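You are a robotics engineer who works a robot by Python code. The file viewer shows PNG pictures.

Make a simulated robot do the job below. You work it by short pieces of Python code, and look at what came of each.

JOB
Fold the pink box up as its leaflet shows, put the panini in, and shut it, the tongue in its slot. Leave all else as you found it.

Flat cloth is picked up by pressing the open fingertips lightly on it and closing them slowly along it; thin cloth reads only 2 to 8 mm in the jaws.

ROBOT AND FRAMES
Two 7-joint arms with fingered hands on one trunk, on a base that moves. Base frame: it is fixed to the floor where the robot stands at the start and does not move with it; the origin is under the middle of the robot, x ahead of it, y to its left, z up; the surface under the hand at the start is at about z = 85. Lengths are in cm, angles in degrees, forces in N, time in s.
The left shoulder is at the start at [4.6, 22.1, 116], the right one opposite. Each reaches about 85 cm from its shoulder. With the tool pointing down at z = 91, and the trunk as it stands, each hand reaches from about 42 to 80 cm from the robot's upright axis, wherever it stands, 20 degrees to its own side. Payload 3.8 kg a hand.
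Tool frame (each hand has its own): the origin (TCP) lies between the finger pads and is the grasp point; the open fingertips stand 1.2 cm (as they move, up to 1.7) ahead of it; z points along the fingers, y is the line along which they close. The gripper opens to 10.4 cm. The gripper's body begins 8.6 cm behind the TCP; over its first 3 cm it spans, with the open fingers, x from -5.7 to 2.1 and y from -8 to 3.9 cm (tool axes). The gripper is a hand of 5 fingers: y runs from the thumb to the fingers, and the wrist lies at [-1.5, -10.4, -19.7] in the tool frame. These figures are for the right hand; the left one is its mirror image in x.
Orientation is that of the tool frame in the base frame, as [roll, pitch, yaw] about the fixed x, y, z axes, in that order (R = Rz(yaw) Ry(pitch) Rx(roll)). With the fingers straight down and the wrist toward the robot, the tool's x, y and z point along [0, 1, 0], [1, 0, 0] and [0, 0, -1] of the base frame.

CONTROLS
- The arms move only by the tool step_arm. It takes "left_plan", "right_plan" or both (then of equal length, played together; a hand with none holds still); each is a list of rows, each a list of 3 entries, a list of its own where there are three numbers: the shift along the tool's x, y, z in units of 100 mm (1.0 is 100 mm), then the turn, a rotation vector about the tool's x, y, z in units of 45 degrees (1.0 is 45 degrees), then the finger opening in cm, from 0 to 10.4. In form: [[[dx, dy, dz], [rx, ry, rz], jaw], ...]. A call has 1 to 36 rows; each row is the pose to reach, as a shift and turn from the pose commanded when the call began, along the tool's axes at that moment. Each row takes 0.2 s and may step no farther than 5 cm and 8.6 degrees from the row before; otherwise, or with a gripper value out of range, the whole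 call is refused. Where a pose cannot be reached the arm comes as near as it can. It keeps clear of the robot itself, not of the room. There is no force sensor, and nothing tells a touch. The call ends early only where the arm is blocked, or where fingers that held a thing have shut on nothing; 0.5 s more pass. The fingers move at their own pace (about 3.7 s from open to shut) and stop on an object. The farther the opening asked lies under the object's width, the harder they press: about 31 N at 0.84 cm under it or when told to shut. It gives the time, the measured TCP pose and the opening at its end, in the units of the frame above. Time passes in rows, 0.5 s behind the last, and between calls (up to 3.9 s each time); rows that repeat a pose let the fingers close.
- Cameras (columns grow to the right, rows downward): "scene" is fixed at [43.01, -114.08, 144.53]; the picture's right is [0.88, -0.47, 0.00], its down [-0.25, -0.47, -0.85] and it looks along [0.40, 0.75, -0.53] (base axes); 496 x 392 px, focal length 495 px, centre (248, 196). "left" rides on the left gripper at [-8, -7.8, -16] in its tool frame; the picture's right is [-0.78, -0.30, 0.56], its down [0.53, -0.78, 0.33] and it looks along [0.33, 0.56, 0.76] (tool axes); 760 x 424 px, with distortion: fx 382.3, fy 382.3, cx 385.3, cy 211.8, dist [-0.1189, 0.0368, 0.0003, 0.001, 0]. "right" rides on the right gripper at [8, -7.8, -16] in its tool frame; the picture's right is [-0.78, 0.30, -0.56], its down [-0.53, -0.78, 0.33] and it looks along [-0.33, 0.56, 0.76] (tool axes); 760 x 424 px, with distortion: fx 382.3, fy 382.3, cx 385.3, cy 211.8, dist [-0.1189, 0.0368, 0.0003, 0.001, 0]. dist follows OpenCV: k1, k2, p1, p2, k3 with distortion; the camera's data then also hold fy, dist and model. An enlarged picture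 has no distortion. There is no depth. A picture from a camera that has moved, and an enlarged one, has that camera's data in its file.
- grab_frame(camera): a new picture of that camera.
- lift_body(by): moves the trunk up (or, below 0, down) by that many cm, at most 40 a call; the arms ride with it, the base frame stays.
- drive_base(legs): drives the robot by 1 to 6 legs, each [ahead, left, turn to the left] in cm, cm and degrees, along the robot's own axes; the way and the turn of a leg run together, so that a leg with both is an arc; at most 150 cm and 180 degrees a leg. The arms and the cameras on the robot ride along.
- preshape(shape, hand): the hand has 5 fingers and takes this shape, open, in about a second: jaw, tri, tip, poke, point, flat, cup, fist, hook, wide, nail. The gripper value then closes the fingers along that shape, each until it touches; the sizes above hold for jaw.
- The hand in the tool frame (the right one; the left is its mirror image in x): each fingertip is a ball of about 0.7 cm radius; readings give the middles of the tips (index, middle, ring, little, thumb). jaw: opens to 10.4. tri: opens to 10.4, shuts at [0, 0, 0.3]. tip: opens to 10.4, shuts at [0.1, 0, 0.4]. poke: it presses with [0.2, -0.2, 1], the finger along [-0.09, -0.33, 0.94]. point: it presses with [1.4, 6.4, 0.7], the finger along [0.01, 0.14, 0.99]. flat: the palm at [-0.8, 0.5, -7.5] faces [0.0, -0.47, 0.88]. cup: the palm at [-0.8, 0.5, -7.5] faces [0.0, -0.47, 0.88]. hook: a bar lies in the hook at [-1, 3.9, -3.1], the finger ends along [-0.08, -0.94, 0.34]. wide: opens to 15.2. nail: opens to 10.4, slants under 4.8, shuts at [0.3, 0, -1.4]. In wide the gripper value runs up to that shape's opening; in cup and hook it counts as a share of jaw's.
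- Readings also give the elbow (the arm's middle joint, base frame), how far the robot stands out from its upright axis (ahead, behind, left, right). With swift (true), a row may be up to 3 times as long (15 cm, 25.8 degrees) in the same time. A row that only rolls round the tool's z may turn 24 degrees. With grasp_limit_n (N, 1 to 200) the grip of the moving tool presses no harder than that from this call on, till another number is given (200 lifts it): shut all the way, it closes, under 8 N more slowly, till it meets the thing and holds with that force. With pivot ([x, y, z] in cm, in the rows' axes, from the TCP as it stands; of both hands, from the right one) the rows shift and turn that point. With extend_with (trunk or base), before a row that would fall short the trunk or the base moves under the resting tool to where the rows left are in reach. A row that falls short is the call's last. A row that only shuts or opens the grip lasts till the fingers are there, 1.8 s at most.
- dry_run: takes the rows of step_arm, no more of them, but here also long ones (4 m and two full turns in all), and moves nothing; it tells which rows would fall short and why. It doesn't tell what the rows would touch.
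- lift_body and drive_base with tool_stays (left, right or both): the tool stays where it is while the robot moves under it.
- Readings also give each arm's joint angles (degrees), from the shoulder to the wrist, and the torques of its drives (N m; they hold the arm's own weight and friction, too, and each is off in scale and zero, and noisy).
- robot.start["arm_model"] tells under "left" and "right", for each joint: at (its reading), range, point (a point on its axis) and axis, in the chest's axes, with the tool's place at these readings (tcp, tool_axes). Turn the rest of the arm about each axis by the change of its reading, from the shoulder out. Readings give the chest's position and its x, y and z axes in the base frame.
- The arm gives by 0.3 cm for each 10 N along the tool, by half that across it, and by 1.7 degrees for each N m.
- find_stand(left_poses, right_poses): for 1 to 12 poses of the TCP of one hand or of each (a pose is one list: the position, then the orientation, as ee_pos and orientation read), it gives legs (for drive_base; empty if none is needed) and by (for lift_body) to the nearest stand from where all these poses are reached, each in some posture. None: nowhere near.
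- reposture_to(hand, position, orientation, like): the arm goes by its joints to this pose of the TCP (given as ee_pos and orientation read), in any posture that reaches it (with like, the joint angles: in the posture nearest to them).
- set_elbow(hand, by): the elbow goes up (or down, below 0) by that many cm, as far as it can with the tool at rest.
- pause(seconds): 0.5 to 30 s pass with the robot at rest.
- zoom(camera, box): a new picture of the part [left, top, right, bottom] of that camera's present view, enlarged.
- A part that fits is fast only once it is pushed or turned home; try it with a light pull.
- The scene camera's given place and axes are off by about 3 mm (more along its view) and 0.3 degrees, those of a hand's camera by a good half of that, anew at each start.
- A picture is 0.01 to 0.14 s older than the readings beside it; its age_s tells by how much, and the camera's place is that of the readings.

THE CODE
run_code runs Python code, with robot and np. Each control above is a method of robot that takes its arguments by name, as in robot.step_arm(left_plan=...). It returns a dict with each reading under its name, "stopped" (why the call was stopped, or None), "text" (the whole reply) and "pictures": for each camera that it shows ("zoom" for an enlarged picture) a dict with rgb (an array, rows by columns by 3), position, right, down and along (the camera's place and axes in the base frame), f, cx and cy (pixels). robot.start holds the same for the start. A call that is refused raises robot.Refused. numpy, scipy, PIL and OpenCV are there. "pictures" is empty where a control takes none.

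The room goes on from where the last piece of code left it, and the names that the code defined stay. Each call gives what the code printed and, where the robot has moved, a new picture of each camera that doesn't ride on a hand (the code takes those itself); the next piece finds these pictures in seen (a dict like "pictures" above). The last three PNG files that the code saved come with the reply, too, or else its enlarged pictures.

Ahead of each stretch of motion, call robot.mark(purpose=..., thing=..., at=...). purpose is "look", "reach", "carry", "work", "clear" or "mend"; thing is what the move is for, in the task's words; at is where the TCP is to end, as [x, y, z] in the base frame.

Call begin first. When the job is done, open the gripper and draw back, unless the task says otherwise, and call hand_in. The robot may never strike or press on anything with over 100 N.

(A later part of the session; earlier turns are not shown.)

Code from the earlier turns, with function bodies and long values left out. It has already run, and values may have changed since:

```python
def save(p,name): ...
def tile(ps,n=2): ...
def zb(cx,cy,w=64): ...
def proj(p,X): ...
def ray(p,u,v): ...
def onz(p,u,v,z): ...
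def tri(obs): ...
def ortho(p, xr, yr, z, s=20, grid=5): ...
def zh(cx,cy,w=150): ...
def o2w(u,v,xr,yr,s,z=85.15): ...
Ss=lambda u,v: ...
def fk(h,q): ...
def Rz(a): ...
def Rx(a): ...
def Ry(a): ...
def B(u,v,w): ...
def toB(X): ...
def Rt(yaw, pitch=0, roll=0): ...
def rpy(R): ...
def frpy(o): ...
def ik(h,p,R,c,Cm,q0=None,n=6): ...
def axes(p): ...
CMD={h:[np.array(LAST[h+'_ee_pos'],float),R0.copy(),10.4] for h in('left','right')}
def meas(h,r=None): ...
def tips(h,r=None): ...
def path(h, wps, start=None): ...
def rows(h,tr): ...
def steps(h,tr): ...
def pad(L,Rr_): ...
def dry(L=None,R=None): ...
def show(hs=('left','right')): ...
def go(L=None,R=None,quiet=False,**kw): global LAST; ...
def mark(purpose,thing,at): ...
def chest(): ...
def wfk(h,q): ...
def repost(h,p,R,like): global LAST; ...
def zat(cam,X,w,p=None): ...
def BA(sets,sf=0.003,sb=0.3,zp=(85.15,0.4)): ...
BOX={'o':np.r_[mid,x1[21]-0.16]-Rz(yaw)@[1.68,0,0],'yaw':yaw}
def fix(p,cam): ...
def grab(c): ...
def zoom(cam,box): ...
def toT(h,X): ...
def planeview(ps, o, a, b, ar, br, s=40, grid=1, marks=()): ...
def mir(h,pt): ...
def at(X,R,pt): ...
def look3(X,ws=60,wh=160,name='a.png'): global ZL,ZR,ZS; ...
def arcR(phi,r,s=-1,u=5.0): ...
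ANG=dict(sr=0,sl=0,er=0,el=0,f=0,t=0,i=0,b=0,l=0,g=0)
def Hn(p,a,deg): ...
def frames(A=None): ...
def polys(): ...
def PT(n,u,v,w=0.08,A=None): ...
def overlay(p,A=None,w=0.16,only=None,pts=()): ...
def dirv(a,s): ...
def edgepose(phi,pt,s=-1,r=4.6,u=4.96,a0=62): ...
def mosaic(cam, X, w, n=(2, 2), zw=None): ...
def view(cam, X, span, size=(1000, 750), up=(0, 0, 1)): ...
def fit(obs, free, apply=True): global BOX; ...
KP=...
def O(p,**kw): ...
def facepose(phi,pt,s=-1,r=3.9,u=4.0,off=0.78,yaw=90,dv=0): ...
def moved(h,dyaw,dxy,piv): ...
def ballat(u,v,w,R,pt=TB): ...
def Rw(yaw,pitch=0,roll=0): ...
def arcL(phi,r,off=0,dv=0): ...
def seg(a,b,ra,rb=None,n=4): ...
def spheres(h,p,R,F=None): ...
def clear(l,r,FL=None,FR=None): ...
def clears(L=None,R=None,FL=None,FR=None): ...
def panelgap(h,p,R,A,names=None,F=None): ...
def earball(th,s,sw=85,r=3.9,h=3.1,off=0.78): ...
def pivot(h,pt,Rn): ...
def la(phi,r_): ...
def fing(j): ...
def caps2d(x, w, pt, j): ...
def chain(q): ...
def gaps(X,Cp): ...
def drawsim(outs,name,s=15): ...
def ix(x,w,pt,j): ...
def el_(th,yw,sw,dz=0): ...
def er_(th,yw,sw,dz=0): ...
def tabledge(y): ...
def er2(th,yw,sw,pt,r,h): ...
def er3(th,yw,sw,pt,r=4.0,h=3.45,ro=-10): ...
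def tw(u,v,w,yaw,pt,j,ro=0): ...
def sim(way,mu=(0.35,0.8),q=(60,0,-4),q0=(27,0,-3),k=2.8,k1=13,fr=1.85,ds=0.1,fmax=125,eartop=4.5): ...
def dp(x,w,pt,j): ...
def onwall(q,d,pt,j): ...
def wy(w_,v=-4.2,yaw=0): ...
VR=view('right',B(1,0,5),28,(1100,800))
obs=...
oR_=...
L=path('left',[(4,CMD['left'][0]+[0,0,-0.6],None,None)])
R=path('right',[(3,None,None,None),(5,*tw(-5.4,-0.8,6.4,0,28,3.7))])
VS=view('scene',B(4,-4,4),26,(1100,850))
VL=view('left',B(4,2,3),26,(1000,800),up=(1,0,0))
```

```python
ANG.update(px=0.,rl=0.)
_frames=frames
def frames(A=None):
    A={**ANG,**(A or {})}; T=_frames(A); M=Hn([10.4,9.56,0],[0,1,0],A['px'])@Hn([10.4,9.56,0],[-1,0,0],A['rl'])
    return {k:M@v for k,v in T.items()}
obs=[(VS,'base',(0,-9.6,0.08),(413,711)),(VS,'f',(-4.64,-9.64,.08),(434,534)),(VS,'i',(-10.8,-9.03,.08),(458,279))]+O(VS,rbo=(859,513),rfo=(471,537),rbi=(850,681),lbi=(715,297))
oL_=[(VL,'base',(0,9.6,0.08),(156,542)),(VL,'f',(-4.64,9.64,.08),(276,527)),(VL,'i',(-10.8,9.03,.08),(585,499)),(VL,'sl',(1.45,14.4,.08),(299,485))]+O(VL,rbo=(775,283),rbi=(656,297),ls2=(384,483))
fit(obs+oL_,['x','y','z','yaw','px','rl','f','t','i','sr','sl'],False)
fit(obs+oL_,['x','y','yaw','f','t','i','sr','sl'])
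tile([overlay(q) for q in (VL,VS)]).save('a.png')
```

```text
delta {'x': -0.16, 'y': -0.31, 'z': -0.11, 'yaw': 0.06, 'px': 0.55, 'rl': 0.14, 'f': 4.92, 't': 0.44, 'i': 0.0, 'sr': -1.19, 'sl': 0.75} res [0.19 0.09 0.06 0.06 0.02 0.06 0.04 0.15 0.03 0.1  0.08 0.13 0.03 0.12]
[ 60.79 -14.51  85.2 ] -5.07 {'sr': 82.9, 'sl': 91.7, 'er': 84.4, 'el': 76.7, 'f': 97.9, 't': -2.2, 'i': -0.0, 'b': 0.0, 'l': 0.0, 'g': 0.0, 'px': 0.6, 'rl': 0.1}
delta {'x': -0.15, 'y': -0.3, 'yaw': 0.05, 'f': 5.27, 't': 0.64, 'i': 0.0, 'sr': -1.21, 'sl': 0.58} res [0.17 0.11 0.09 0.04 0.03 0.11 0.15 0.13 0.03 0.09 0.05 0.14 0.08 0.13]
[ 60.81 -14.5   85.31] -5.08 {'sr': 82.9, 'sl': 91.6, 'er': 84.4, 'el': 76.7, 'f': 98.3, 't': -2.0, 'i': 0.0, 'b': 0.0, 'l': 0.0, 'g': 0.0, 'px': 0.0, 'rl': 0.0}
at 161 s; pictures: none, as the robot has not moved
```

```python
W1=[onwall((105,12,2),3.6,26,4.1),onwall((105,28,6),3.7,24,4.5),onwall((104,40,12),3.3,22,4.7)]; print(np.round(W1,2))
R=path('right',[(4,*wy(w_,-0.8)) for w_ in W1])
clears(R=R,FL=fing(0.1)[0]); print(panelgap('left',*CMD['left'][:2],dict(f=105,t=40,i=12),['i'],fing(0.1)[0]))
d=dry(R=R)
if 'short' not in d['text']:
    mark('work','pink box, inner wall',R[-1][0]); go(R=R)
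    A=dict(f=104,t=40,i=12)
    VS=view('scene',B(4,-4,4),26,(1000,750)); VL=view('left',B(4,3,3),24,(900,750),up=(1,0,0)); tile([overlay(q,A) for q in (VL,VS)]).save('a.png')
```

```text
[[-3.28  6.06 26.    4.1 ]
 [-1.25  6.23 24.    4.5 ]
 [-0.31  5.54 22.    4.7 ]]
hand-hand (4.9, 'palm', 'index', 11)
[(-0.04, 'i', 'index'), (1.13, 'i', 'palm'), (1.62, 'i', 'curl'), (3.17, 'i', 'thumb')]
right 12 rows, max step [0.6 0.5]
every row is in reach
right fingertips at the last pose, as now bent (base frame): [[65.7, -15.7, 92.5], [61.7, -16.4, 94.5], [60.9, -18.0, 95.3], [60.5, -19.1, 95.8], [60.9, -15.2, 90.8]]
t 163.5
left box [8.83 9.   2.21] err [-0.24 -0.25  0.46] rot [-0.09 -0.1  -0.15] w 0.03
   idx [-0.38  0.4  -1.38] th [-0.29 -0.93 -1.55] | box idx [8.33 8.66 3.57] th [8.57 9.97 3.74]
   q [ 63.5  17.3 -37.5  60.   76.8 -92.1 -76.4] tq [13.5   0.88  3.38  3.42  0.32 -0.88 -0.14] elb [42.18, 14.11, 102.28]
right box [ 3.03 -0.91  5.22] err [-0.13  0.03  0.2 ] rot [-0.6   0.12 -0.03] w 4.65
   idx [ 0.04  3.01 -1.49] th [ 0.12 -3.11 -1.55] | box idx [ 5.24 -0.87  7.75] th [-0.44 -0.8   5.46]
   q [ 32.3  12.2 -49.8 115.9 -21.5 -87.9  52.9] tq [ 8.41 -1.46  3.44  3.52 -0.54  0.32  0.  ] elb [31.56, -41.22, 90.5]
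at 164 s; pictures: scene, a.png
```

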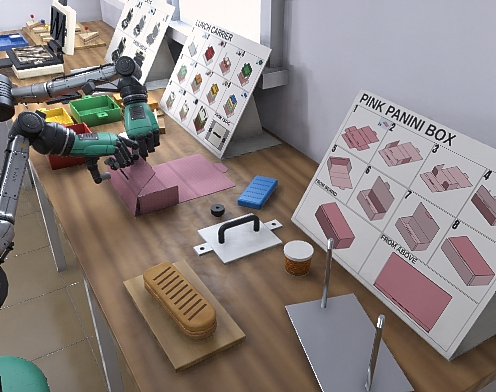

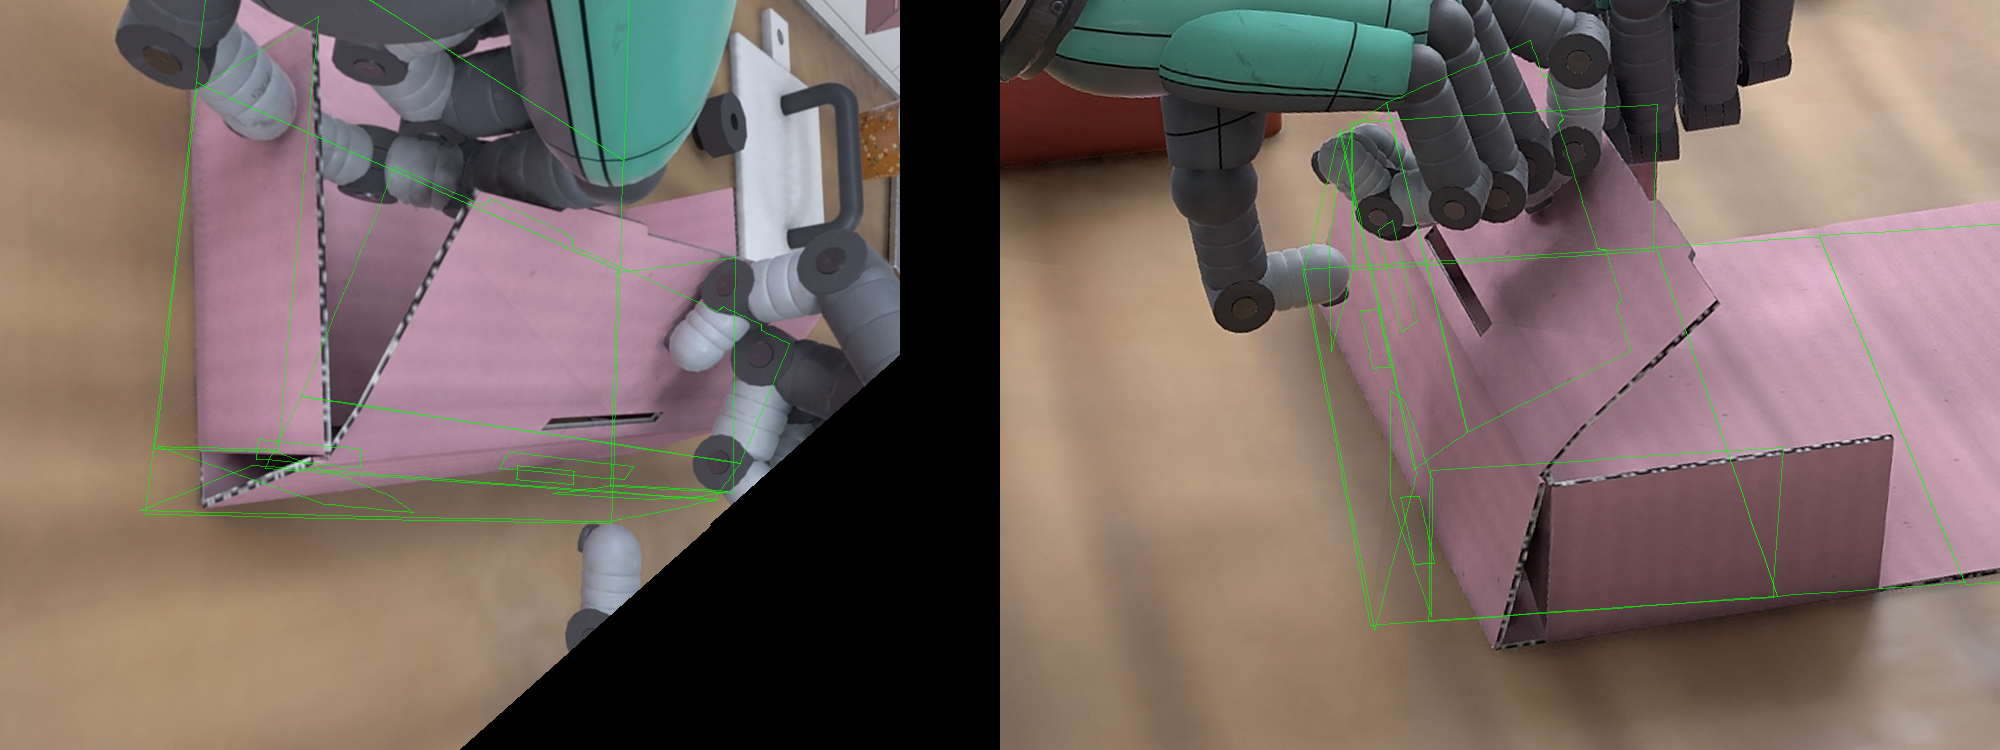

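```python
ANG.update(f=106,t=28,i=6)
obs=[(VS,'base',(0,-9.6,0.08),(499,646)),(VS,'f',(-4.64,-9.64,.08),(543,478)),(VS,'i',(-10.8,-9.03,.08),(718,302))]+O(VS,rbo=(892,435),rfo=(551,484),rbi=(880,587))
oL_=[(VL,'base',(0,9.6,0.08),(204,502)),(VL,'f',(-4.64,9.64,.08),(312,459)),(VL,'i',(-10.8,9.03,.08),(476,191)),(VL,'sl',(1.45,14.4,.08),(326,452))]
fit(obs+oL_,['x','y','z','yaw','px','rl','f','t','i','sr','sl'],False)
fit(obs+oL_,['x','y','yaw','f','t','i','sr','sl'])
print(panelgap('left',*meas('left'),{},['i'],fing(0.1)[0])); show(); print(B(24.96,-9.65,0),B(24.96,9.65,0),B(27.16,0,0))
tile([view('left',PT('i',-10.8,7),10,(700,600),up=(1,0,0)),view('right',PT('i',-10.8,7),14,(700,600))]).save('a.png')
save(view('scene',B(20,-3,1),34,(1000,600)),'b.png')
```

```text
delta {'x': 1.42, 'y': -1.59, 'z': -0.03, 'yaw': 7.99, 'px': 0.01, 'rl': 0.51, 'f': -0.2, 't': 4.21, 'i': -6.0, 'sr': -0.15, 'sl': -1.55} res [0.17 0.2  0.07 0.12 0.12 0.1  0.12 0.04 0.04 0.09]
[ 62.23 -16.08  85.28] 2.91 {'sr': 82.7, 'sl': 90.0, 'er': 84.4, 'el': 76.7, 'f': 105.8, 't': 32.2, 'i': 0.0, 'b': 0.0, 'l': 0.0, 'g': 0.0, 'px': 0.0, 'rl': 0.5}
delta {'x': 1.46, 'y': -1.47, 'yaw': 8.15, 'f': -0.42, 't': 3.9, 'i': -6.0, 'sr': 1.3, 'sl': -0.95} res [0.14 0.27 0.11 0.1  0.13 0.07 0.12 0.06 0.01 0.1 ]
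[ 62.27 -15.97  85.31] 3.08 {'sr': 84.2, 'sl': 90.6, 'er': 84.4, 'el': 76.7, 'f': 105.6, 't': 31.9, 'i': 0.0, 'b': 0.0, 'l': 0.0, 'g': 0.0, 'px': 0.0, 'rl': 0.0}
[(-0.13, 'i', 'index'), (0.2, 'i', 'palm'), (1.61, 'i', 'curl'), (2.98, 'i', 'thenar')]
left box [8.64 9.2  2.21] err [-0.27 -0.21  0.46] rot [-0.09 -0.1  -0.15] w 0.03
   idx [-0.38  0.4  -1.38] th [-0.29 -0.93 -1.55] | box idx [8.1  8.94 3.57] th [ 8.52 10.2   3.74]
   q [ 63.5  17.3 -37.5  60.   76.8 -92.1 -76.4] tq [13.5   0.88  3.38  3.42  0.32 -0.88 -0.14] elb [42.18, 14.11, 102.28]
right box [1.5  0.22 5.22] err [-0.12  0.05  0.2 ] rot [-0.6   0.12 -0.03] w 4.65
   idx [ 0.04  3.01 -1.49] th [ 0.12 -3.11 -1.55] | box idx [ 3.68 -0.06  7.75] th [-1.92  0.82  5.46]
   q [ 32.3  12.2 -49.8 115.9 -21.5 -87.9  52.9] tq [ 8.41 -1.46  3.44  3.52 -0.54  0.32  0.  ] elb [31.56, -41.22, 90.5]
[ 87.71 -24.26  85.31] [86.67 -4.99 85.31] [ 89.39 -14.51  85.31]
at 164 s; pictures: a.png, b.png
```

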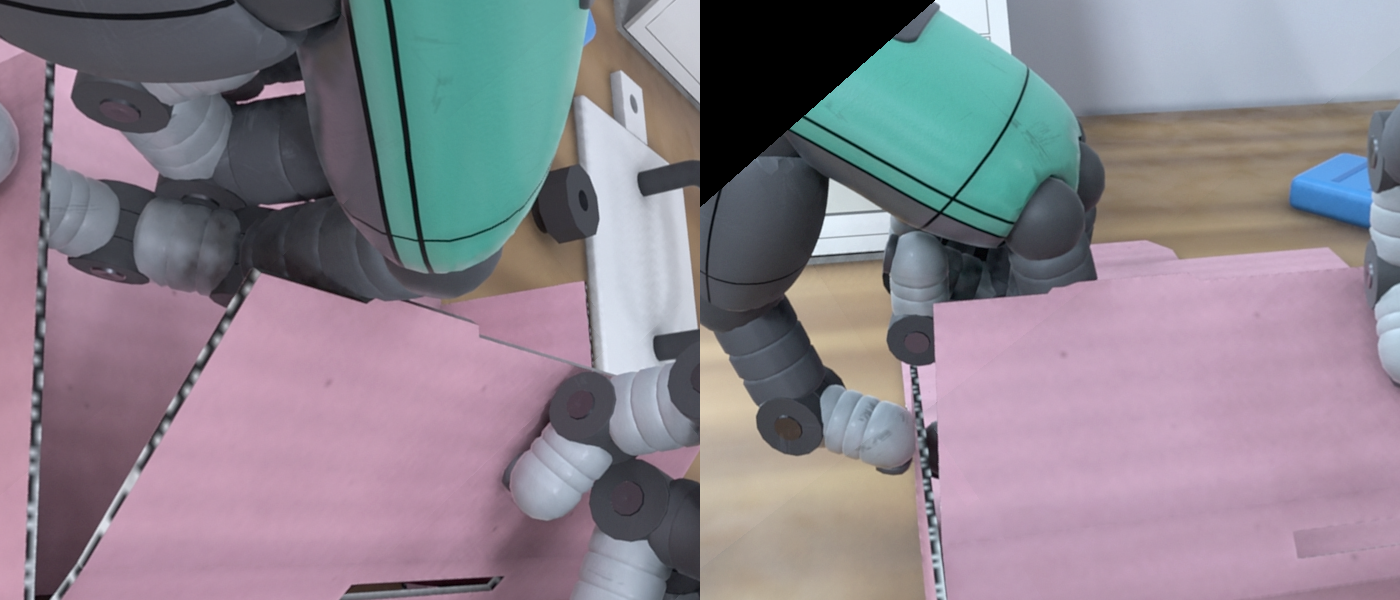

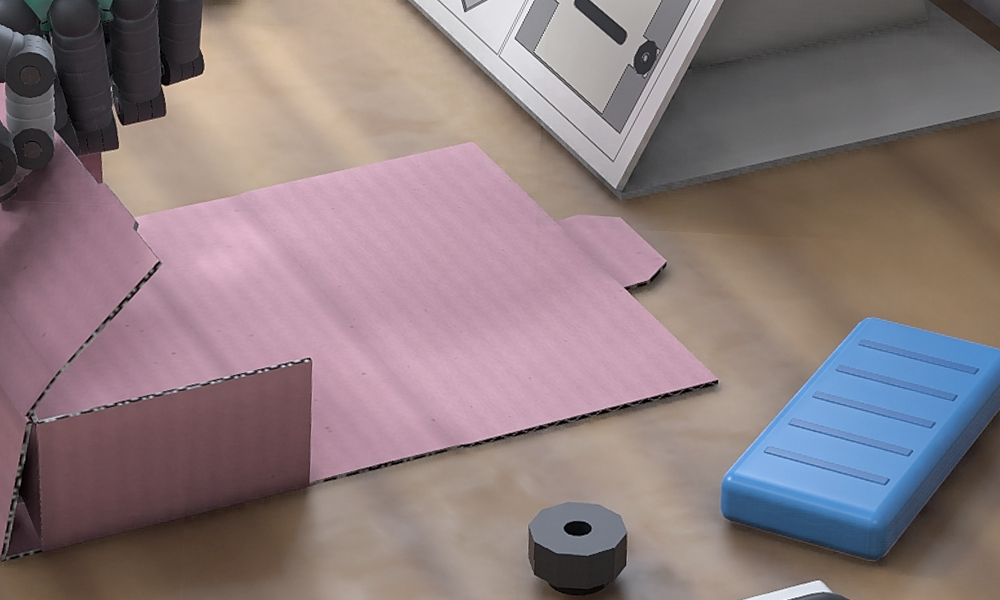

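```python
Rp=Rt(-82,0,-4); PBn=np.array([-0.3,-0.3,-1.75])
L=path('left',[(5,*pivot('left',PBn,Rp),None)])
print([panelgap('left',*L[-1][:2],dict(f=105,t=t_,i=10),['i'],fing(0.1)[0])[0] for t_ in (25,40,55,70)])
W1=[onwall((105,27,7),3.5,24,4.7),onwall((105,42,12),3.3,22,4.7),onwall((104,52,17),3.4,18,4.7)]; print(np.round(W1,2))
R=path('right',[(5,*wy(W1[0],0.3,-4)),(4,*wy(W1[1],0,-2)),(3,*wy(W1[2],-0.3,0))])
clears(L,R,FL=fing(0.1)[0]); d=dry(L,R)
if 'short' not in d['text']:
    mark('work','pink box, inner wall',R[-1][0]); go(L,R)
    A=dict(f=104,t=52,i=17)
    VS=view('scene',B(4,-4,4),26,(1000,750)); VL=view('left',B(4,3,3),24,(900,750),up=(1,0,0)); tile([overlay(q,A) for q in (VL,VS)]).save('a.png')
```

```text
[(1.79, 'i', 'palm'), (1.44, 'i', 'index'), (1.01, 'i', 'index'), (0.91, 'i', 'index')]
[[-1.6   6.04 24.    4.7 ]
 [-0.11  5.29 22.    4.7 ]
 [ 0.18  4.73 18.    4.7 ]]
hand-hand (4.5, 'palm', 'index', 11)
left 12 rows, max step [0.  4.8]
right 12 rows, max step [0.5 1.5]
every row is in reach
left fingertips at the last pose, as now bent (base frame): [[70.2, -6.4, 88.4], [71.6, -5.5, 92.7], [73.3, -5.0, 93.4], [74.4, -4.7, 93.7], [70.1, -5.0, 88.6]]
right fingertips at the last pose, as now bent (base frame): [[68.3, -16.0, 91.6], [64.1, -17.2, 93.6], [63.6, -18.8, 94.4], [63.4, -20.0, 94.9], [62.5, -16.3, 89.7]]
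t 166.3
left box [8.87 9.39 2.06] err [ 0.04 -0.14  0.34] rot [0.01 0.3  0.18] w 0.02
   idx [-0.37  0.27 -1.54] th [-0.19 -0.97 -1.6 ] | box idx [8.64 9.09 3.62] th [ 8.65 10.34  3.67]
   q [ 59.6  20.7 -36.7  67.9  73.8 -85.2 -51.6] tq [13.01  1.39  3.87  3.48  0.22 -0.3  -0.01] elb [40.78, 15.68, 100.61]
right box [ 3.59 -0.44  4.22] err [-0.01  0.    0.25] rot [-0.2   0.07  0.1 ] w 4.61
   idx [ 0.12  2.91 -1.47] th [ 0.12 -3.11 -1.55] | box idx [ 5.9  -0.33  6.53] th [ 0.16 -0.31  4.72]
   q [ 34.3  14.9 -45.2 113.2  -8.4 -81.5  45.6] tq [ 9.51 -1.56  3.66  4.2  -0.56  0.22 -0.06] elb [32.36, -42.63, 91.72]
at 166 s; pictures: scene, a.png
```

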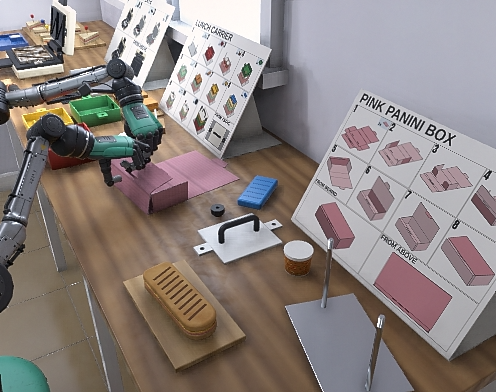

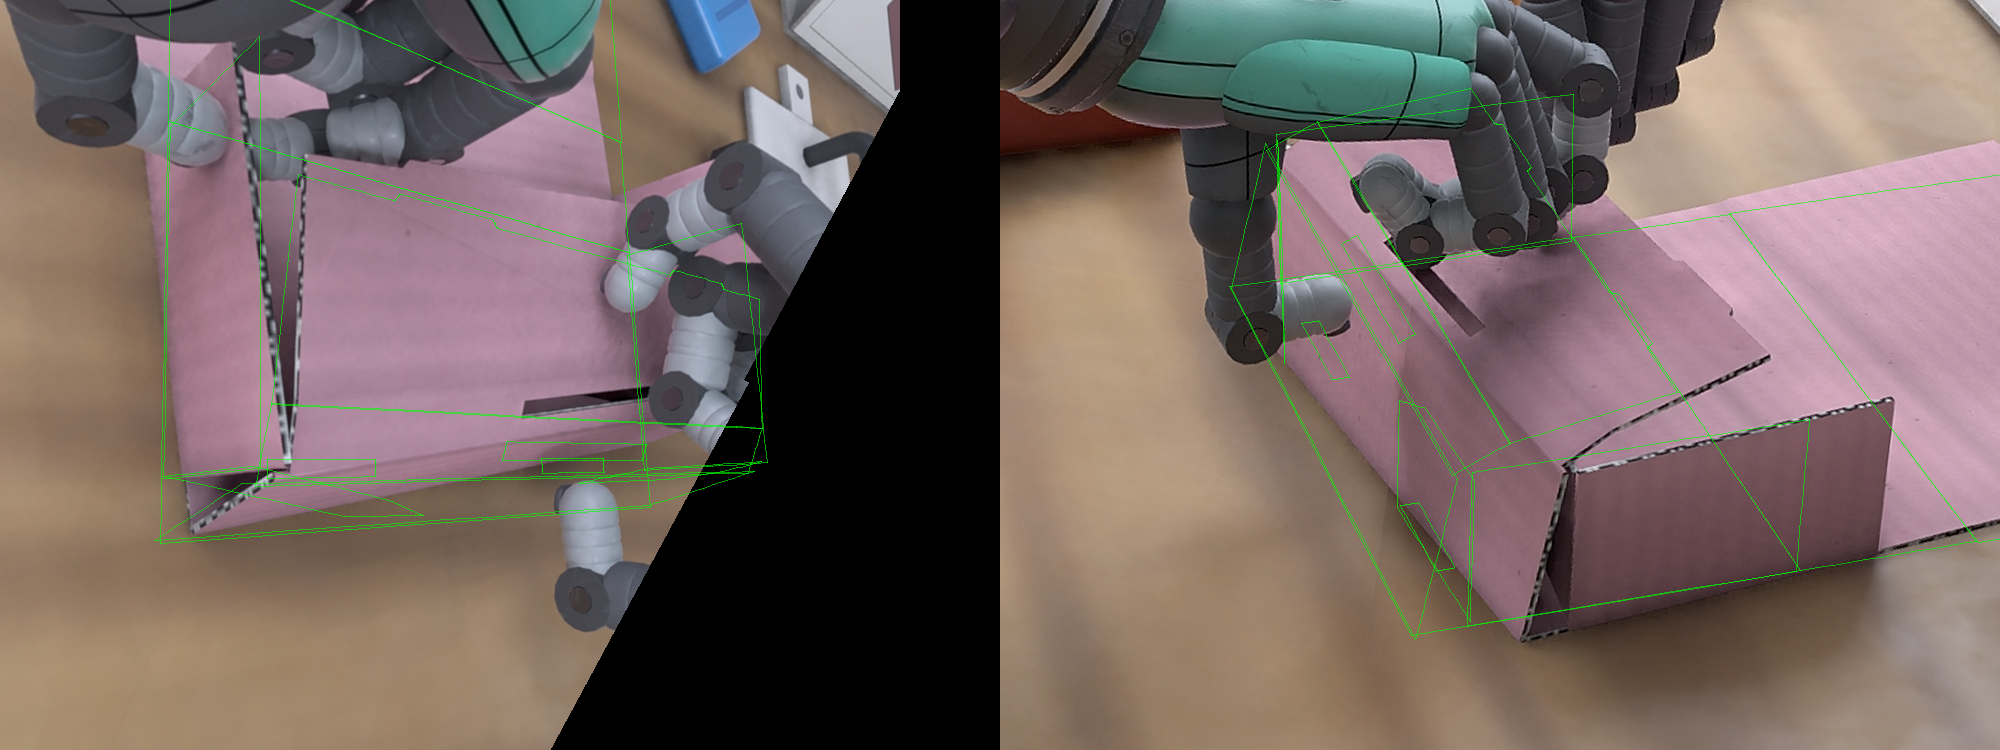

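```python
ANG.update(f=105,t=48,i=17)
obs=[(VS,'base',(0,-9.6,0.08),(524,638)),(VS,'f',(-4.64,-9.64,.08),(566,468)),(VS,'t',(-6.3,-9.33,.08),(614,430)),(VS,'i',(-10.8,-9.03,.08),(770,356))]+O(VS,rbo=(892,398),rfo=(574,470),rbi=(880,549))
oL_=[(VL,'base',(0,9.6,0.08),(194,529)),(VL,'f',(-4.64,9.64,.08),(274,473)),(VL,'i',(-10.8,9.03,.08),(305,154)),(VL,'sl',(1.45,14.4,.08),(287,466))]
fit(obs+oL_,['x','y','yaw','f','t','i','sr','sl'])
print(panelgap('left',*meas('left'),{},['i'],fing(0.1)[0])); show(); print(B(24.96,-9.65,0),B(24.96,9.65,0),B(27.16,1.8,0),B(26,2.7,0))
tile([view('left',PT('i',-10.8,7),10,(700,600),up=(1,0,0)),view('right',PT('i',-10.8,7),14,(700,600))]).save('a.png')
save(view('scene',B(20,-3,1),34,(1000,600)),'b.png')
```

```text
delta {'x': 1.41, 'y': -0.68, 'yaw': 7.1, 'f': 0.95, 't': -1.55, 'i': -0.9, 'sr': 0.1, 'sl': -0.58} res [0.16 0.18 0.02 0.06 0.12 0.14 0.11 0.12 0.04 0.07 0.11]
[ 63.67 -16.65  85.31] 10.17 {'sr': 84.3, 'sl': 90.0, 'er': 84.4, 'el': 76.7, 'f': 106.0, 't': 46.4, 'i': 16.1, 'b': 0.0, 'l': 0.0, 'g': 0.0, 'px': 0.0, 'rl': 0.0}
[(0.36, 'i', 'index'), (1.74, 'i', 'curl'), (2.14, 'i', 'tdist'), (2.59, 'i', 'thumb')]
left box [8.7  9.14 2.06] err [ 0.02 -0.15  0.34] rot [0.01 0.3  0.18] w 0.02
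   idx [-0.37  0.27 -1.54] th [-0.19 -0.97 -1.6 ] | box idx [8.43 8.87 3.62] th [ 8.6  10.11  3.67]
   q [ 59.6  20.7 -36.7  67.9  73.8 -85.2 -51.6] tq [13.01  1.39  3.87  3.48  0.22 -0.3  -0.01] elb [40.78, 15.68, 100.61]
right box [2.25 0.04 4.22] err [-0.01  0.    0.25] rot [-0.2   0.07  0.1 ] w 4.61
   idx [ 0.12  2.91 -1.47] th [ 0.12 -3.11 -1.55] | box idx [ 4.55 -0.13  6.53] th [-1.15  0.59  4.72]
   q [ 34.3  14.9 -45.2 113.2  -8.4 -81.5  45.6] tq [ 9.51 -1.56  3.66  4.2  -0.56  0.22 -0.06] elb [32.36, -42.63, 91.72]
[ 89.95 -21.74  85.31] [86.54 -2.74 85.31] [ 90.09 -10.08  85.31] [88.79 -9.4  85.31]
at 166 s; pictures: a.png, b.png
```

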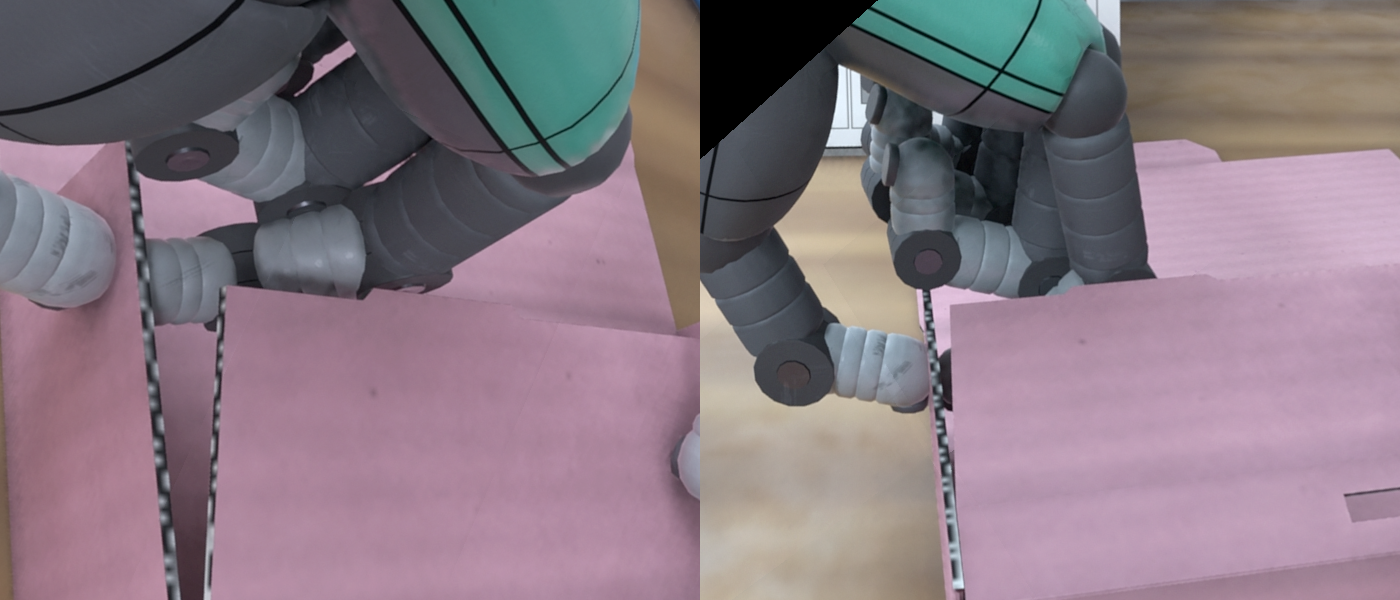

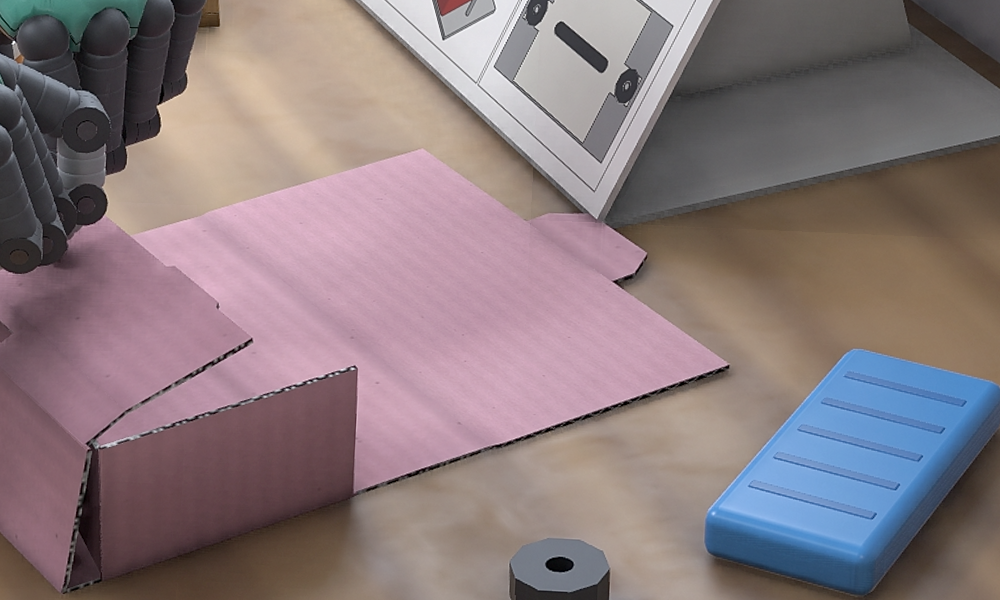

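```python
L=path('left',[(3,*pivot('left',PBn,Rt(-80,0,-4)),None)])
R=path('right',[(4,*tw(-0.8,0,4.05,-2,11,4.7)),(4,*tw(-0.9,-0.2,3.7,0,4,4.3))])
clears(L,R,FL=fing(0.1)[0]); d=dry(L,R)
if 'short' not in d['text']:
    mark('work','pink box, inner wall',R[-1][0]); go(L,R)
    A=dict(f=98,t=82,i=30)
    VS=view('scene',B(4,-4,4),26,(1000,750)); VL=view('left',B(4,3,3),24,(900,750),up=(1,0,0)); tile([overlay(q,A) for q in (VL,VS)]).save('a.png')
```

```text
hand-hand (4.0, 'index', 'index', 7)
left 8 rows, max step [0. 3.]
right 8 rows, max step [0.3 2.2]
every row is in reach
left fingertips at the last pose, as now bent (base frame): [[70.3, -6.3, 88.5], [71.5, -5.3, 92.7], [73.1, -4.5, 93.4], [74.2, -4.0, 93.7], [70.1, -5.0, 88.6]]
right fingertips at the last pose, as now bent (base frame): [[68.6, -16.0, 89.0], [65.2, -17.6, 92.1], [65.1, -19.3, 93.0], [65.2, -20.5, 93.6], [62.6, -17.1, 88.7]]
t 168.3
left box [8.54 9.24 1.98] err [-0.18 -0.08  0.26] rot [-0.2   0.5   0.07] w 0.02
   idx [-0.36  0.34 -1.45] th [-0.19 -0.97 -1.6 ] | box idx [8.33 8.87 3.45] th [ 8.28 10.19  3.59]
   q [ 56.3  23.  -35.7  74.5  70.2 -81.1 -41.2] tq [12.6   1.94  3.92  3.2  -0.03 -0.3   0.01] elb [39.71, 16.64, 99.79]
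right box [ 2.1  -0.48  2.17] err [ 0.07 -0.14  0.05] rot [-0.1   0.32 -0.21] w 4.23
   idx [ 0.13  2.85 -1.38] th [ 0.03 -2.91 -1.53] | box idx [ 4.85 -0.35  3.75] th [-0.91 -0.47  3.49]
   q [ 38.7  13.8 -40.6 106.7   9.4 -86.   34.5] tq [10.48 -1.76  3.02  4.88 -0.13  0.27 -0.05] elb [34.35, -42.2, 92.35]
at 168 s; pictures: scene, a.png
```

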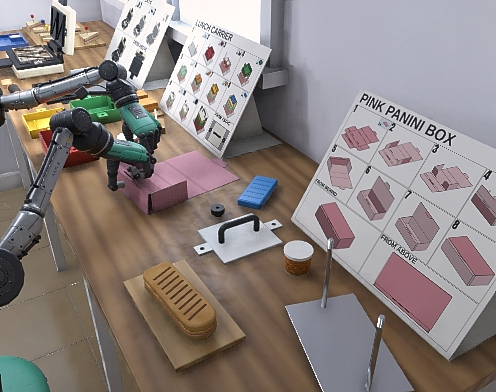

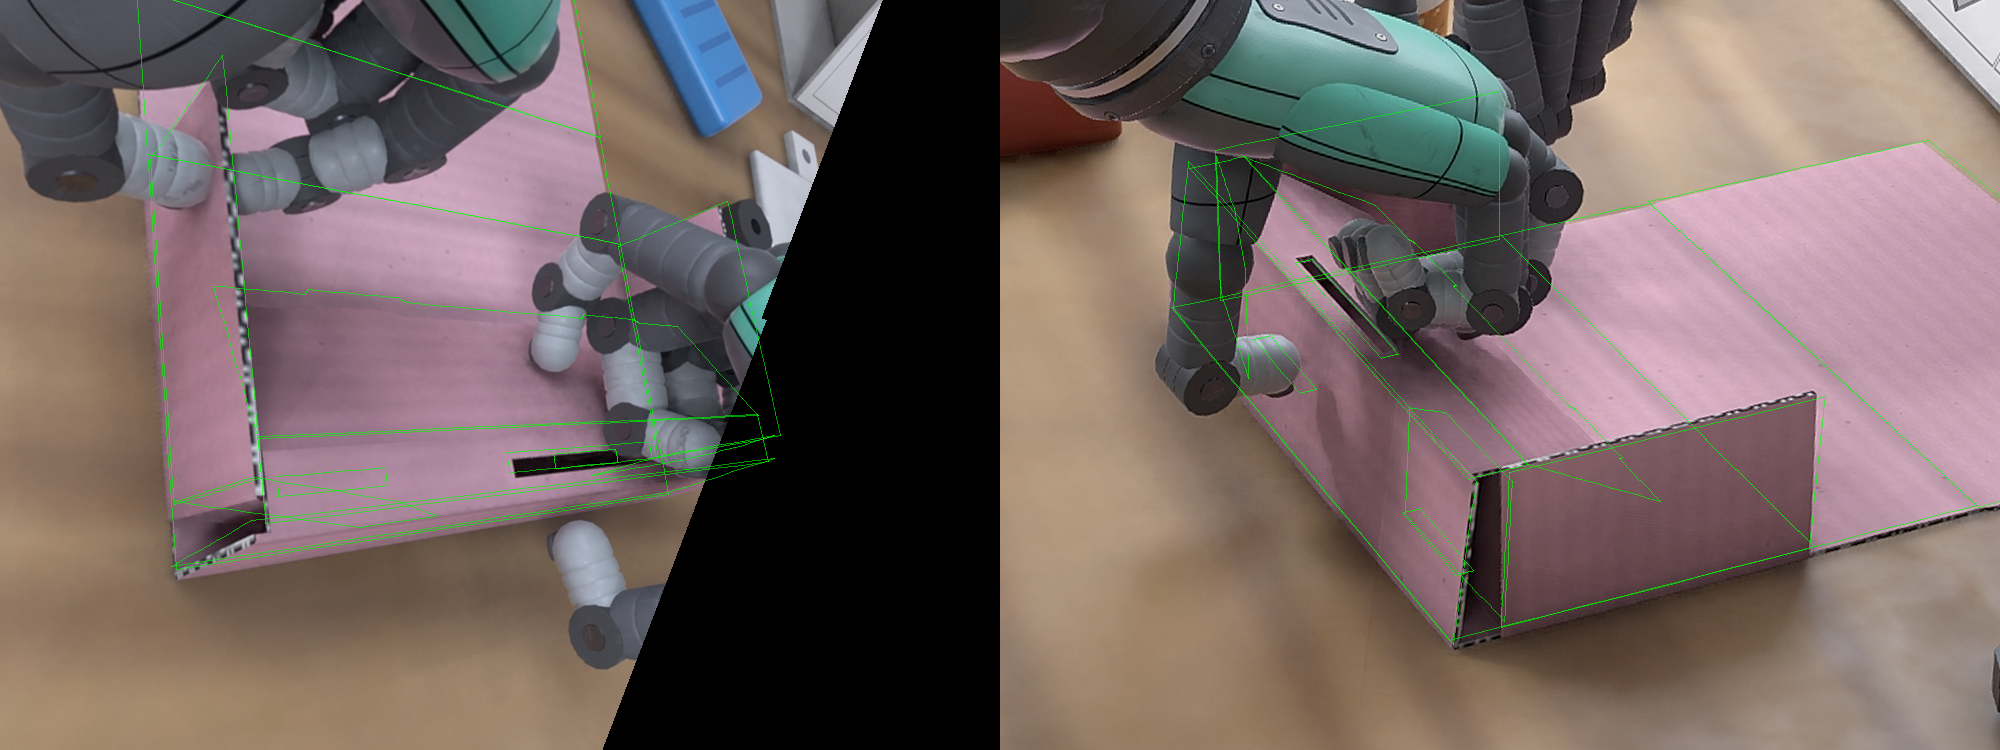

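```python
R=path('right',[(4,*tw(-0.92,-0.3,3.75,0,-3,3.2,-6)),(3,*tw(-0.92,-0.3,3.95,0,-7,2.4,-10)),(3,*tw(-0.92,-0.3,4.05,0,-8,1.7,-12)),(2,None,None,None)])
print([panelgap('right',p,r,dict(f=90,t=90,i=90),['t'],fing(j)[0])[0] for p,r,j in R[::2]])
clears(R=R,FL=fing(0.1)[0]); d=dry(R=R)
if 'short' not in d['text']:
    mark('work','pink box, inner wall',R[-1][0]); go(R=R,grasp_limit_n=18)
    A=dict(f=90,t=90,i=90,sr=90)
    VS=view('scene',B(3,-4,3),22,(1000,750)); VL=view('left',B(3,3,3),22,(900,750),up=(1,0,0)); tile([overlay(q,A) for q in (VL,VS)]).save('a.png')
```

```text
[(0.2, 't', 'curl'), (-0.01, 't', 'curl'), (-0.08, 't', 'curl'), (-0.0, 't', 'curl'), (0.1, 't', 'curl'), (0.13, 't', 'curl')]
hand-hand (2.0, 'cam', 'cam', 9)
right 12 rows, max step [0.3 2.3]
every row is in reach
right fingertips at the last pose, as now bent (base frame): [[67.1, -16.6, 88.4], [64.4, -17.3, 92.3], [64.5, -18.7, 93.5], [64.6, -19.6, 94.3], [61.5, -17.4, 89.3]]
t 171.2
left box [8.51 9.36 1.96] err [-0.21  0.04  0.24] rot [-0.22  0.3  -0.23] w 0.04
   idx [-0.66  0.32 -1.52] th [-0.3  -1.03 -1.61] | box idx [8.02 8.95 3.52] th [ 8.14 10.35  3.58]
   q [ 56.1  23.  -35.7  74.4  70.2 -81.  -41.2] tq [12.71  1.88  3.93  3.81 -0.01  0.2   0.03] elb [39.61, 16.79, 99.74]
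right box [ 0.42 -0.9   2.15] err [ 0.09 -0.05  0.  ] rot [-0.18  0.11  0.06] w 2.22
   idx [ 0.27  1.74 -1.36] th [ 0.2  -1.71 -1.73] | box idx [ 2.33 -0.41  3.18] th [-1.04 -0.3   4.01]
   q [  50.5   12.1  -50.1   98.9   14.  -101.4   36. ] tq [12.91 -2.42  4.67  5.17 -0.46  0.34  0.03] elb [38.72, -41.06, 96.15]
at 172 s; pictures: scene, a.png
```

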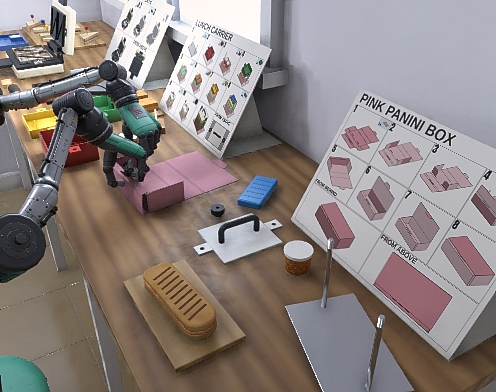

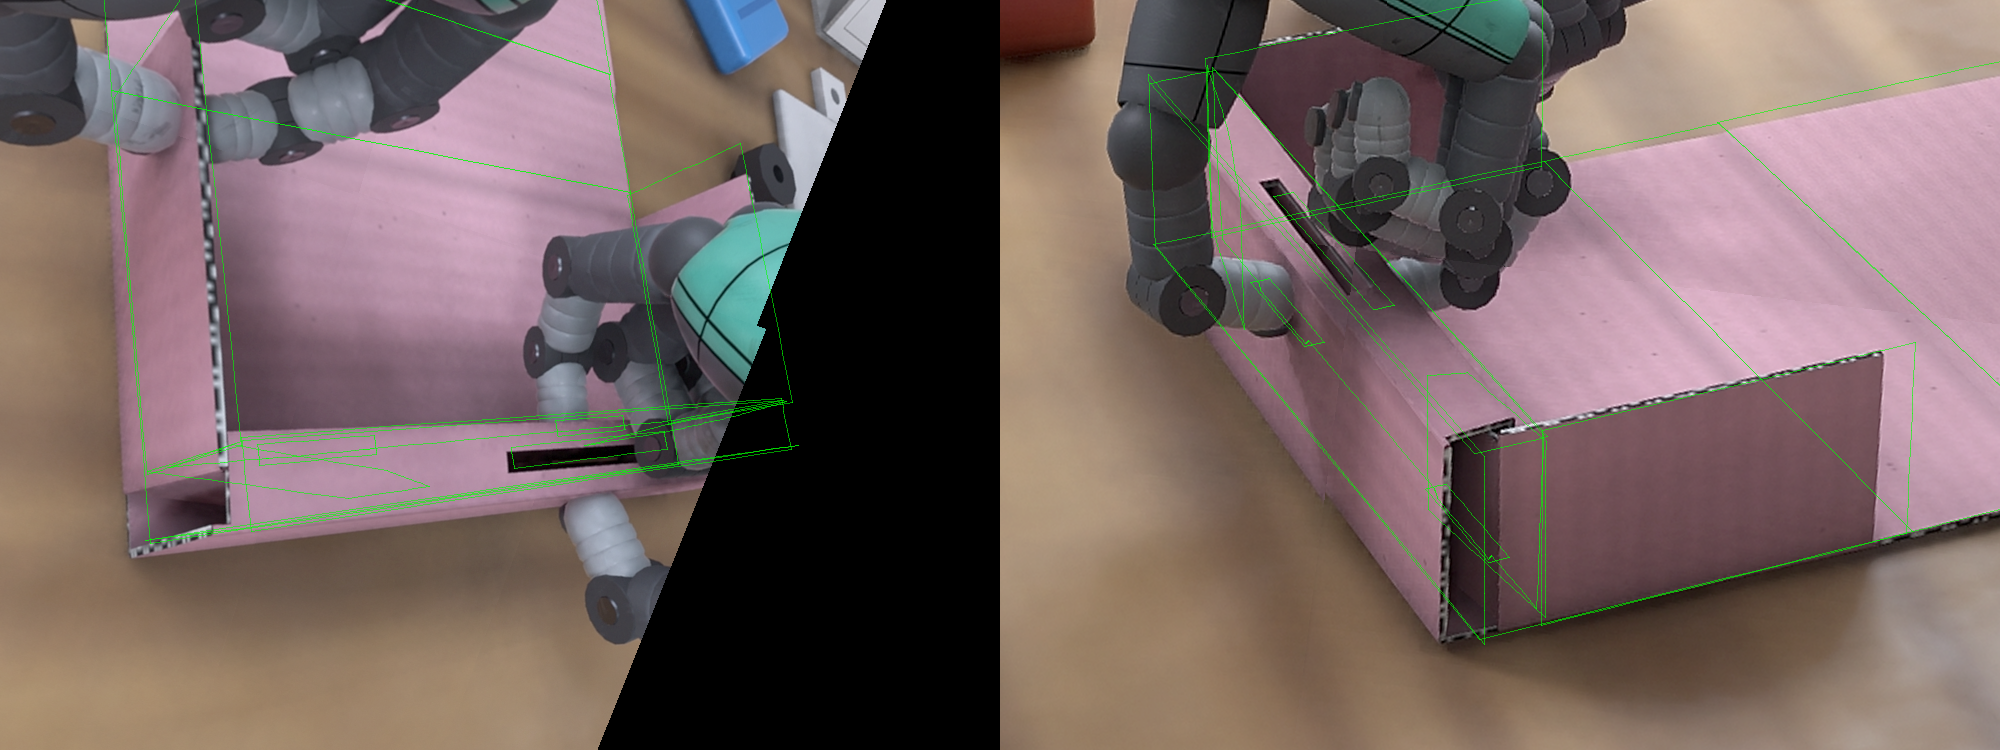

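```python
p0=CMD['right'][0]; U=Rz(BOX['yaw'])@[1,0,0]
R=path('right',[(2,p0+[0,0,0.18],None,1.3),(3,p0+[0,0,0.18]-0.15*U,None,0.8),(3,None,None,None)])
mark('work','pink box, inner wall',R[-1][0]); go(R=R,grasp_limit_n=22)
VS=view('scene',B(1,-8,3),12,(1000,750)); VL=view('left',B(2,5,3),16,(900,750),up=(1,0,0)); tile([VL,VS]).save('a.png')
```

```text
t 173.6
left box [8.52 9.37 1.95] err [-0.2   0.05  0.23] rot [-0.3   0.3   0.07] w 0.04
   idx [-0.57  0.35 -1.5 ] th [-0.22 -1.01 -1.63] | box idx [8.12 8.95 3.49] th [ 8.24 10.35  3.59]
   q [ 56.2  23.  -35.7  74.3  70.3 -81.1 -41.4] tq [12.97  1.5   4.16  3.7   0.08  0.08  0.04] elb [39.67, 16.93, 99.7]
right box [ 0.33 -0.91  2.34] err [ 0.14 -0.06  0.01] rot [-0.23  0.18 -0.15] w 1.52
   idx [ 0.29  1.43 -1.34] th [ 0.3  -1.44 -1.61] | box idx [ 1.93 -0.39  3.39] th [-0.88 -0.25  4.03]
   q [  50.6   12.1  -50.    99.1   14.2 -101.6   35.8] tq [13.24 -1.89  4.96  4.85 -0.53  0.13 -0.03] elb [38.72, -41.06, 96.15]
at 174 s; pictures: scene, a.png
```

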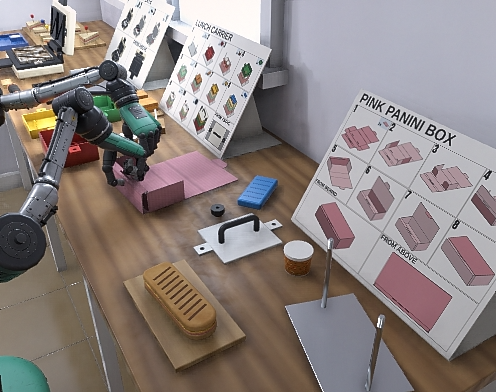

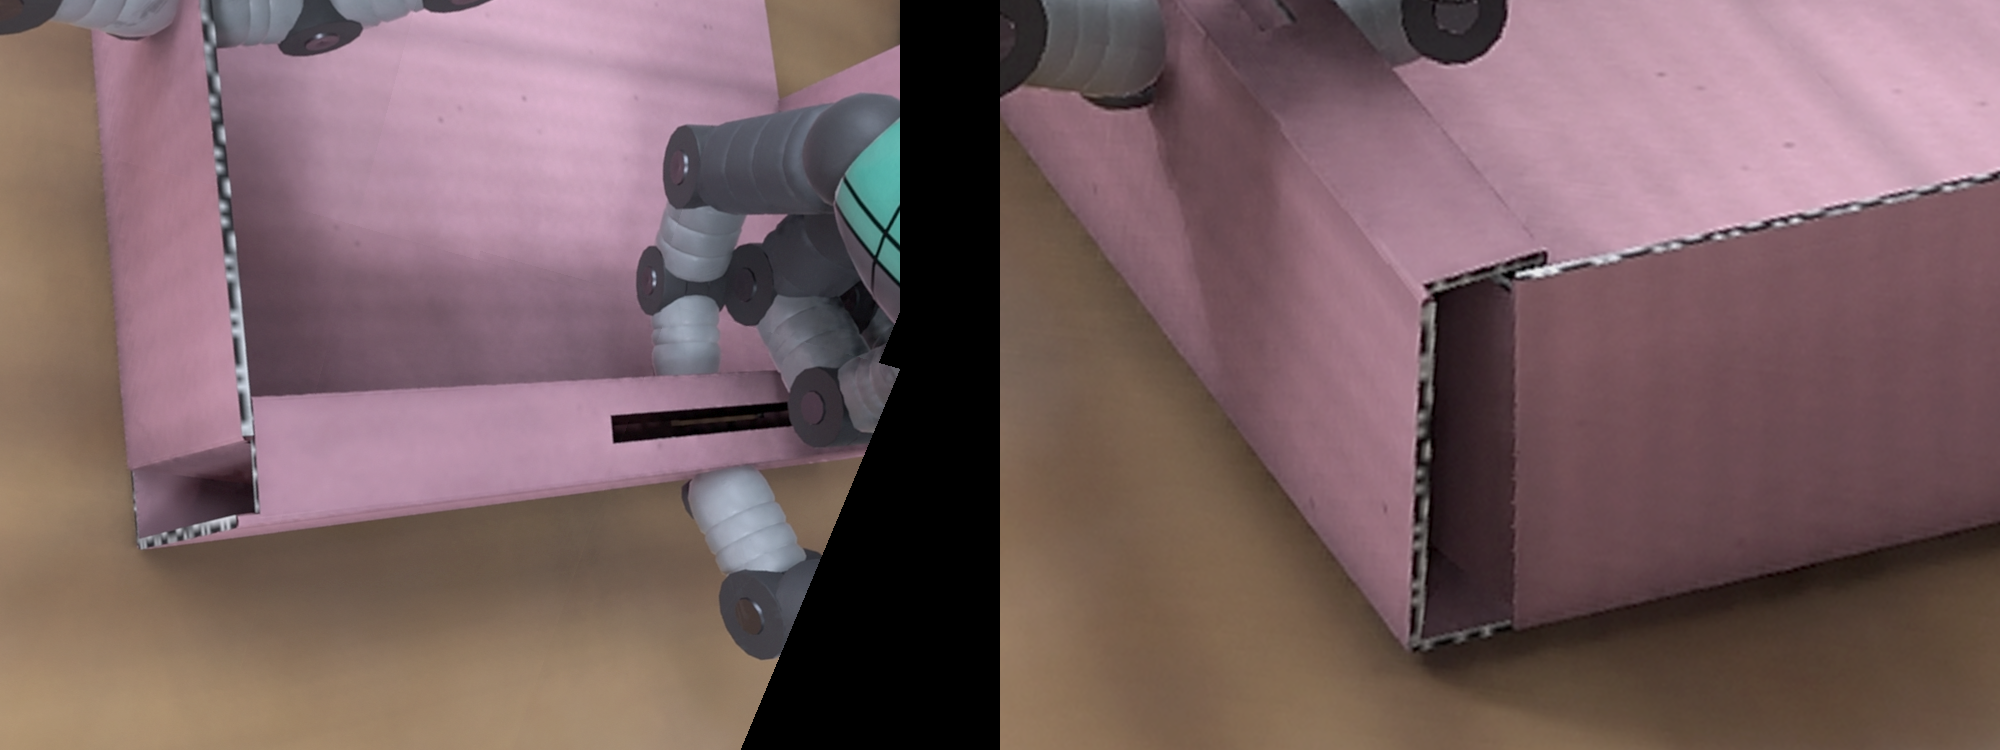

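```python
import inspect
print(BOX, ANG)
print(KP)
show()
```

```text
{'o': array([ 63.67, -16.65,  85.31]), 'yaw': np.float64(10.172768385786938)} {'sr': np.float64(84.25301273136084), 'sl': np.float64(90.04957464491136), 'er': np.float64(84.39527021338131), 'el': np.float64(76.74645961959335), 'f': np.float64(105.9508264643057), 't': np.float64(46.44881778550491), 'i': np.float64(16.0994066376431), 'b': 0, 'l': 0, 'g': 0, 'px': np.float64(0.0), 'rl': np.float64(0.0)}
{'rs1': ('base', (1.93, -3.49, 0.16)), 'rs2': ('base', (1.93, -6.85, 0.16)), 'rs3': ('base', (1.43, -3.49, 0.16)), 'rs4': ('base', (1.43, -6.85, 0.16)), 'ls1': ('base', (1.93, 6.85, 0.16)), 'ls2': ('base', (1.93, 3.49, 0.16)), 'ls3': ('base', (1.43, 6.85, 0.16)), 'ls4': ('base', (1.43, 3.49, 0.16)), 'ts1': ('t', (-5.14, 2.87, 0.16)), 'ts2': ('t', (-5.14, -2.87, 0.16)), 'ts3': ('t', (-5.63, 2.87, 0.16)), 'ts4': ('t', (-5.63, -2.87, 0.16)), 'll': ('l', (24.96, 9.65, 0.16)), 'lr': ('l', (24.96, -9.65, 0.16)), 'tbl': ('l', (24.96, 2.68, 0.16)), 'tbr': ('l', (24.96, -2.68, 0.16)), 'ttl': ('g', (27.16, 1.79, 0.16)), 'ttr': ('g', (27.16, -1.79, 0.16)), 'rbi': ('base', (10.32, -9.56, 0.16)), 'rbo': ('sr', (10.32, -14.4, 0.16)), 'rfo': ('sr', (1.48, -14.4, 0.16)), 'rc1': ('er', (-1.83, -14.17, 0.16)), 'rc2': ('er', (-3.61, -13.2, 0.16)), 'rei': ('er', (-3.61, -9.78, 0.16)), 'rft': ('f', (-4.64, -9.64, 0.16)), 'riw': ('i', (-10.8, -9.03, 0.16)), 'lbi': ('base', (10.32, 9.56, 0.16)), 'lbo': ('sl', (10.32, 14.4, 0.16)), 'lfo': ('sl', (1.48, 14.4, 0.16)), 'lc1': ('el', (-1.83, 14.17, 0.16)), 'lc2': ('el', (-3.61, 13.2, 0.16)), 'lei': ('el', (-3.61, 9.78, 0.16)), 'lft': ('f', (-4.64, 9.64, 0.16)), 'liw': ('i', (-10.8, 9.03, 0.16))}
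left box [8.52 9.37 1.95] err [-0.2   0.05  0.23] rot [-0.3   0.3   0.07] w 0.04
   idx [-0.57  0.35 -1.5 ] th [-0.22 -1.01 -1.63] | box idx [8.12 8.95 3.49] th [ 8.24 10.35  3.59]
   q [ 56.2  23.  -35.7  74.3  70.3 -81.1 -41.4] tq [12.97  1.5   4.16  3.7   0.08  0.08  0.04] elb [39.67, 16.93, 99.7]
right box [ 0.33 -0.91  2.34] err [ 0.14 -0.06  0.01] rot [-0.23  0.18 -0.15] w 1.52
   idx [ 0.29  1.43 -1.34] th [ 0.3  -1.44 -1.61] | box idx [ 1.93 -0.39  3.39] th [-0.88 -0.25  4.03]
   q [  50.6   12.1  -50.    99.1   14.2 -101.6   35.8] tq [13.24 -1.89  4.96  4.85 -0.53  0.13 -0.03] elb [38.72, -41.06, 96.15]
at 174 s; pictures: none, as the robot has not moved
```

```python
import dis
ANG.update(f=90,t=90,i=90,sr=90,sl=90,er=88,el=88)
ps=view('scene',B(8,0,2),34)
pl=grab('left'); pr=grab('right')
save(ps,'a.png'); save(overlay(ps),'b.png'); save(tile([pl,pr],1),'c.png')
```

```text
Traceback (most recent call last):
  File "code94", line 5, in <module>
    save(ps,'a.png'); save(overlay(ps),'b.png'); save(tile([pl,pr],1),'c.png')
                      ~~~~^^^^^^^^^^^^^^^^^^^^^
  File "code1", line 7, in save
    Image.fromarray(np.asarray(p['rgb']).astype(np.uint8)).save(name)
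                               ~^^^^^^^
IndexError: only integers, slices (`:`), ellipsis (`...`), numpy.newaxis (`None`) and integer or boolean arrays are valid indices
at 174 s; pictures: a.png
```

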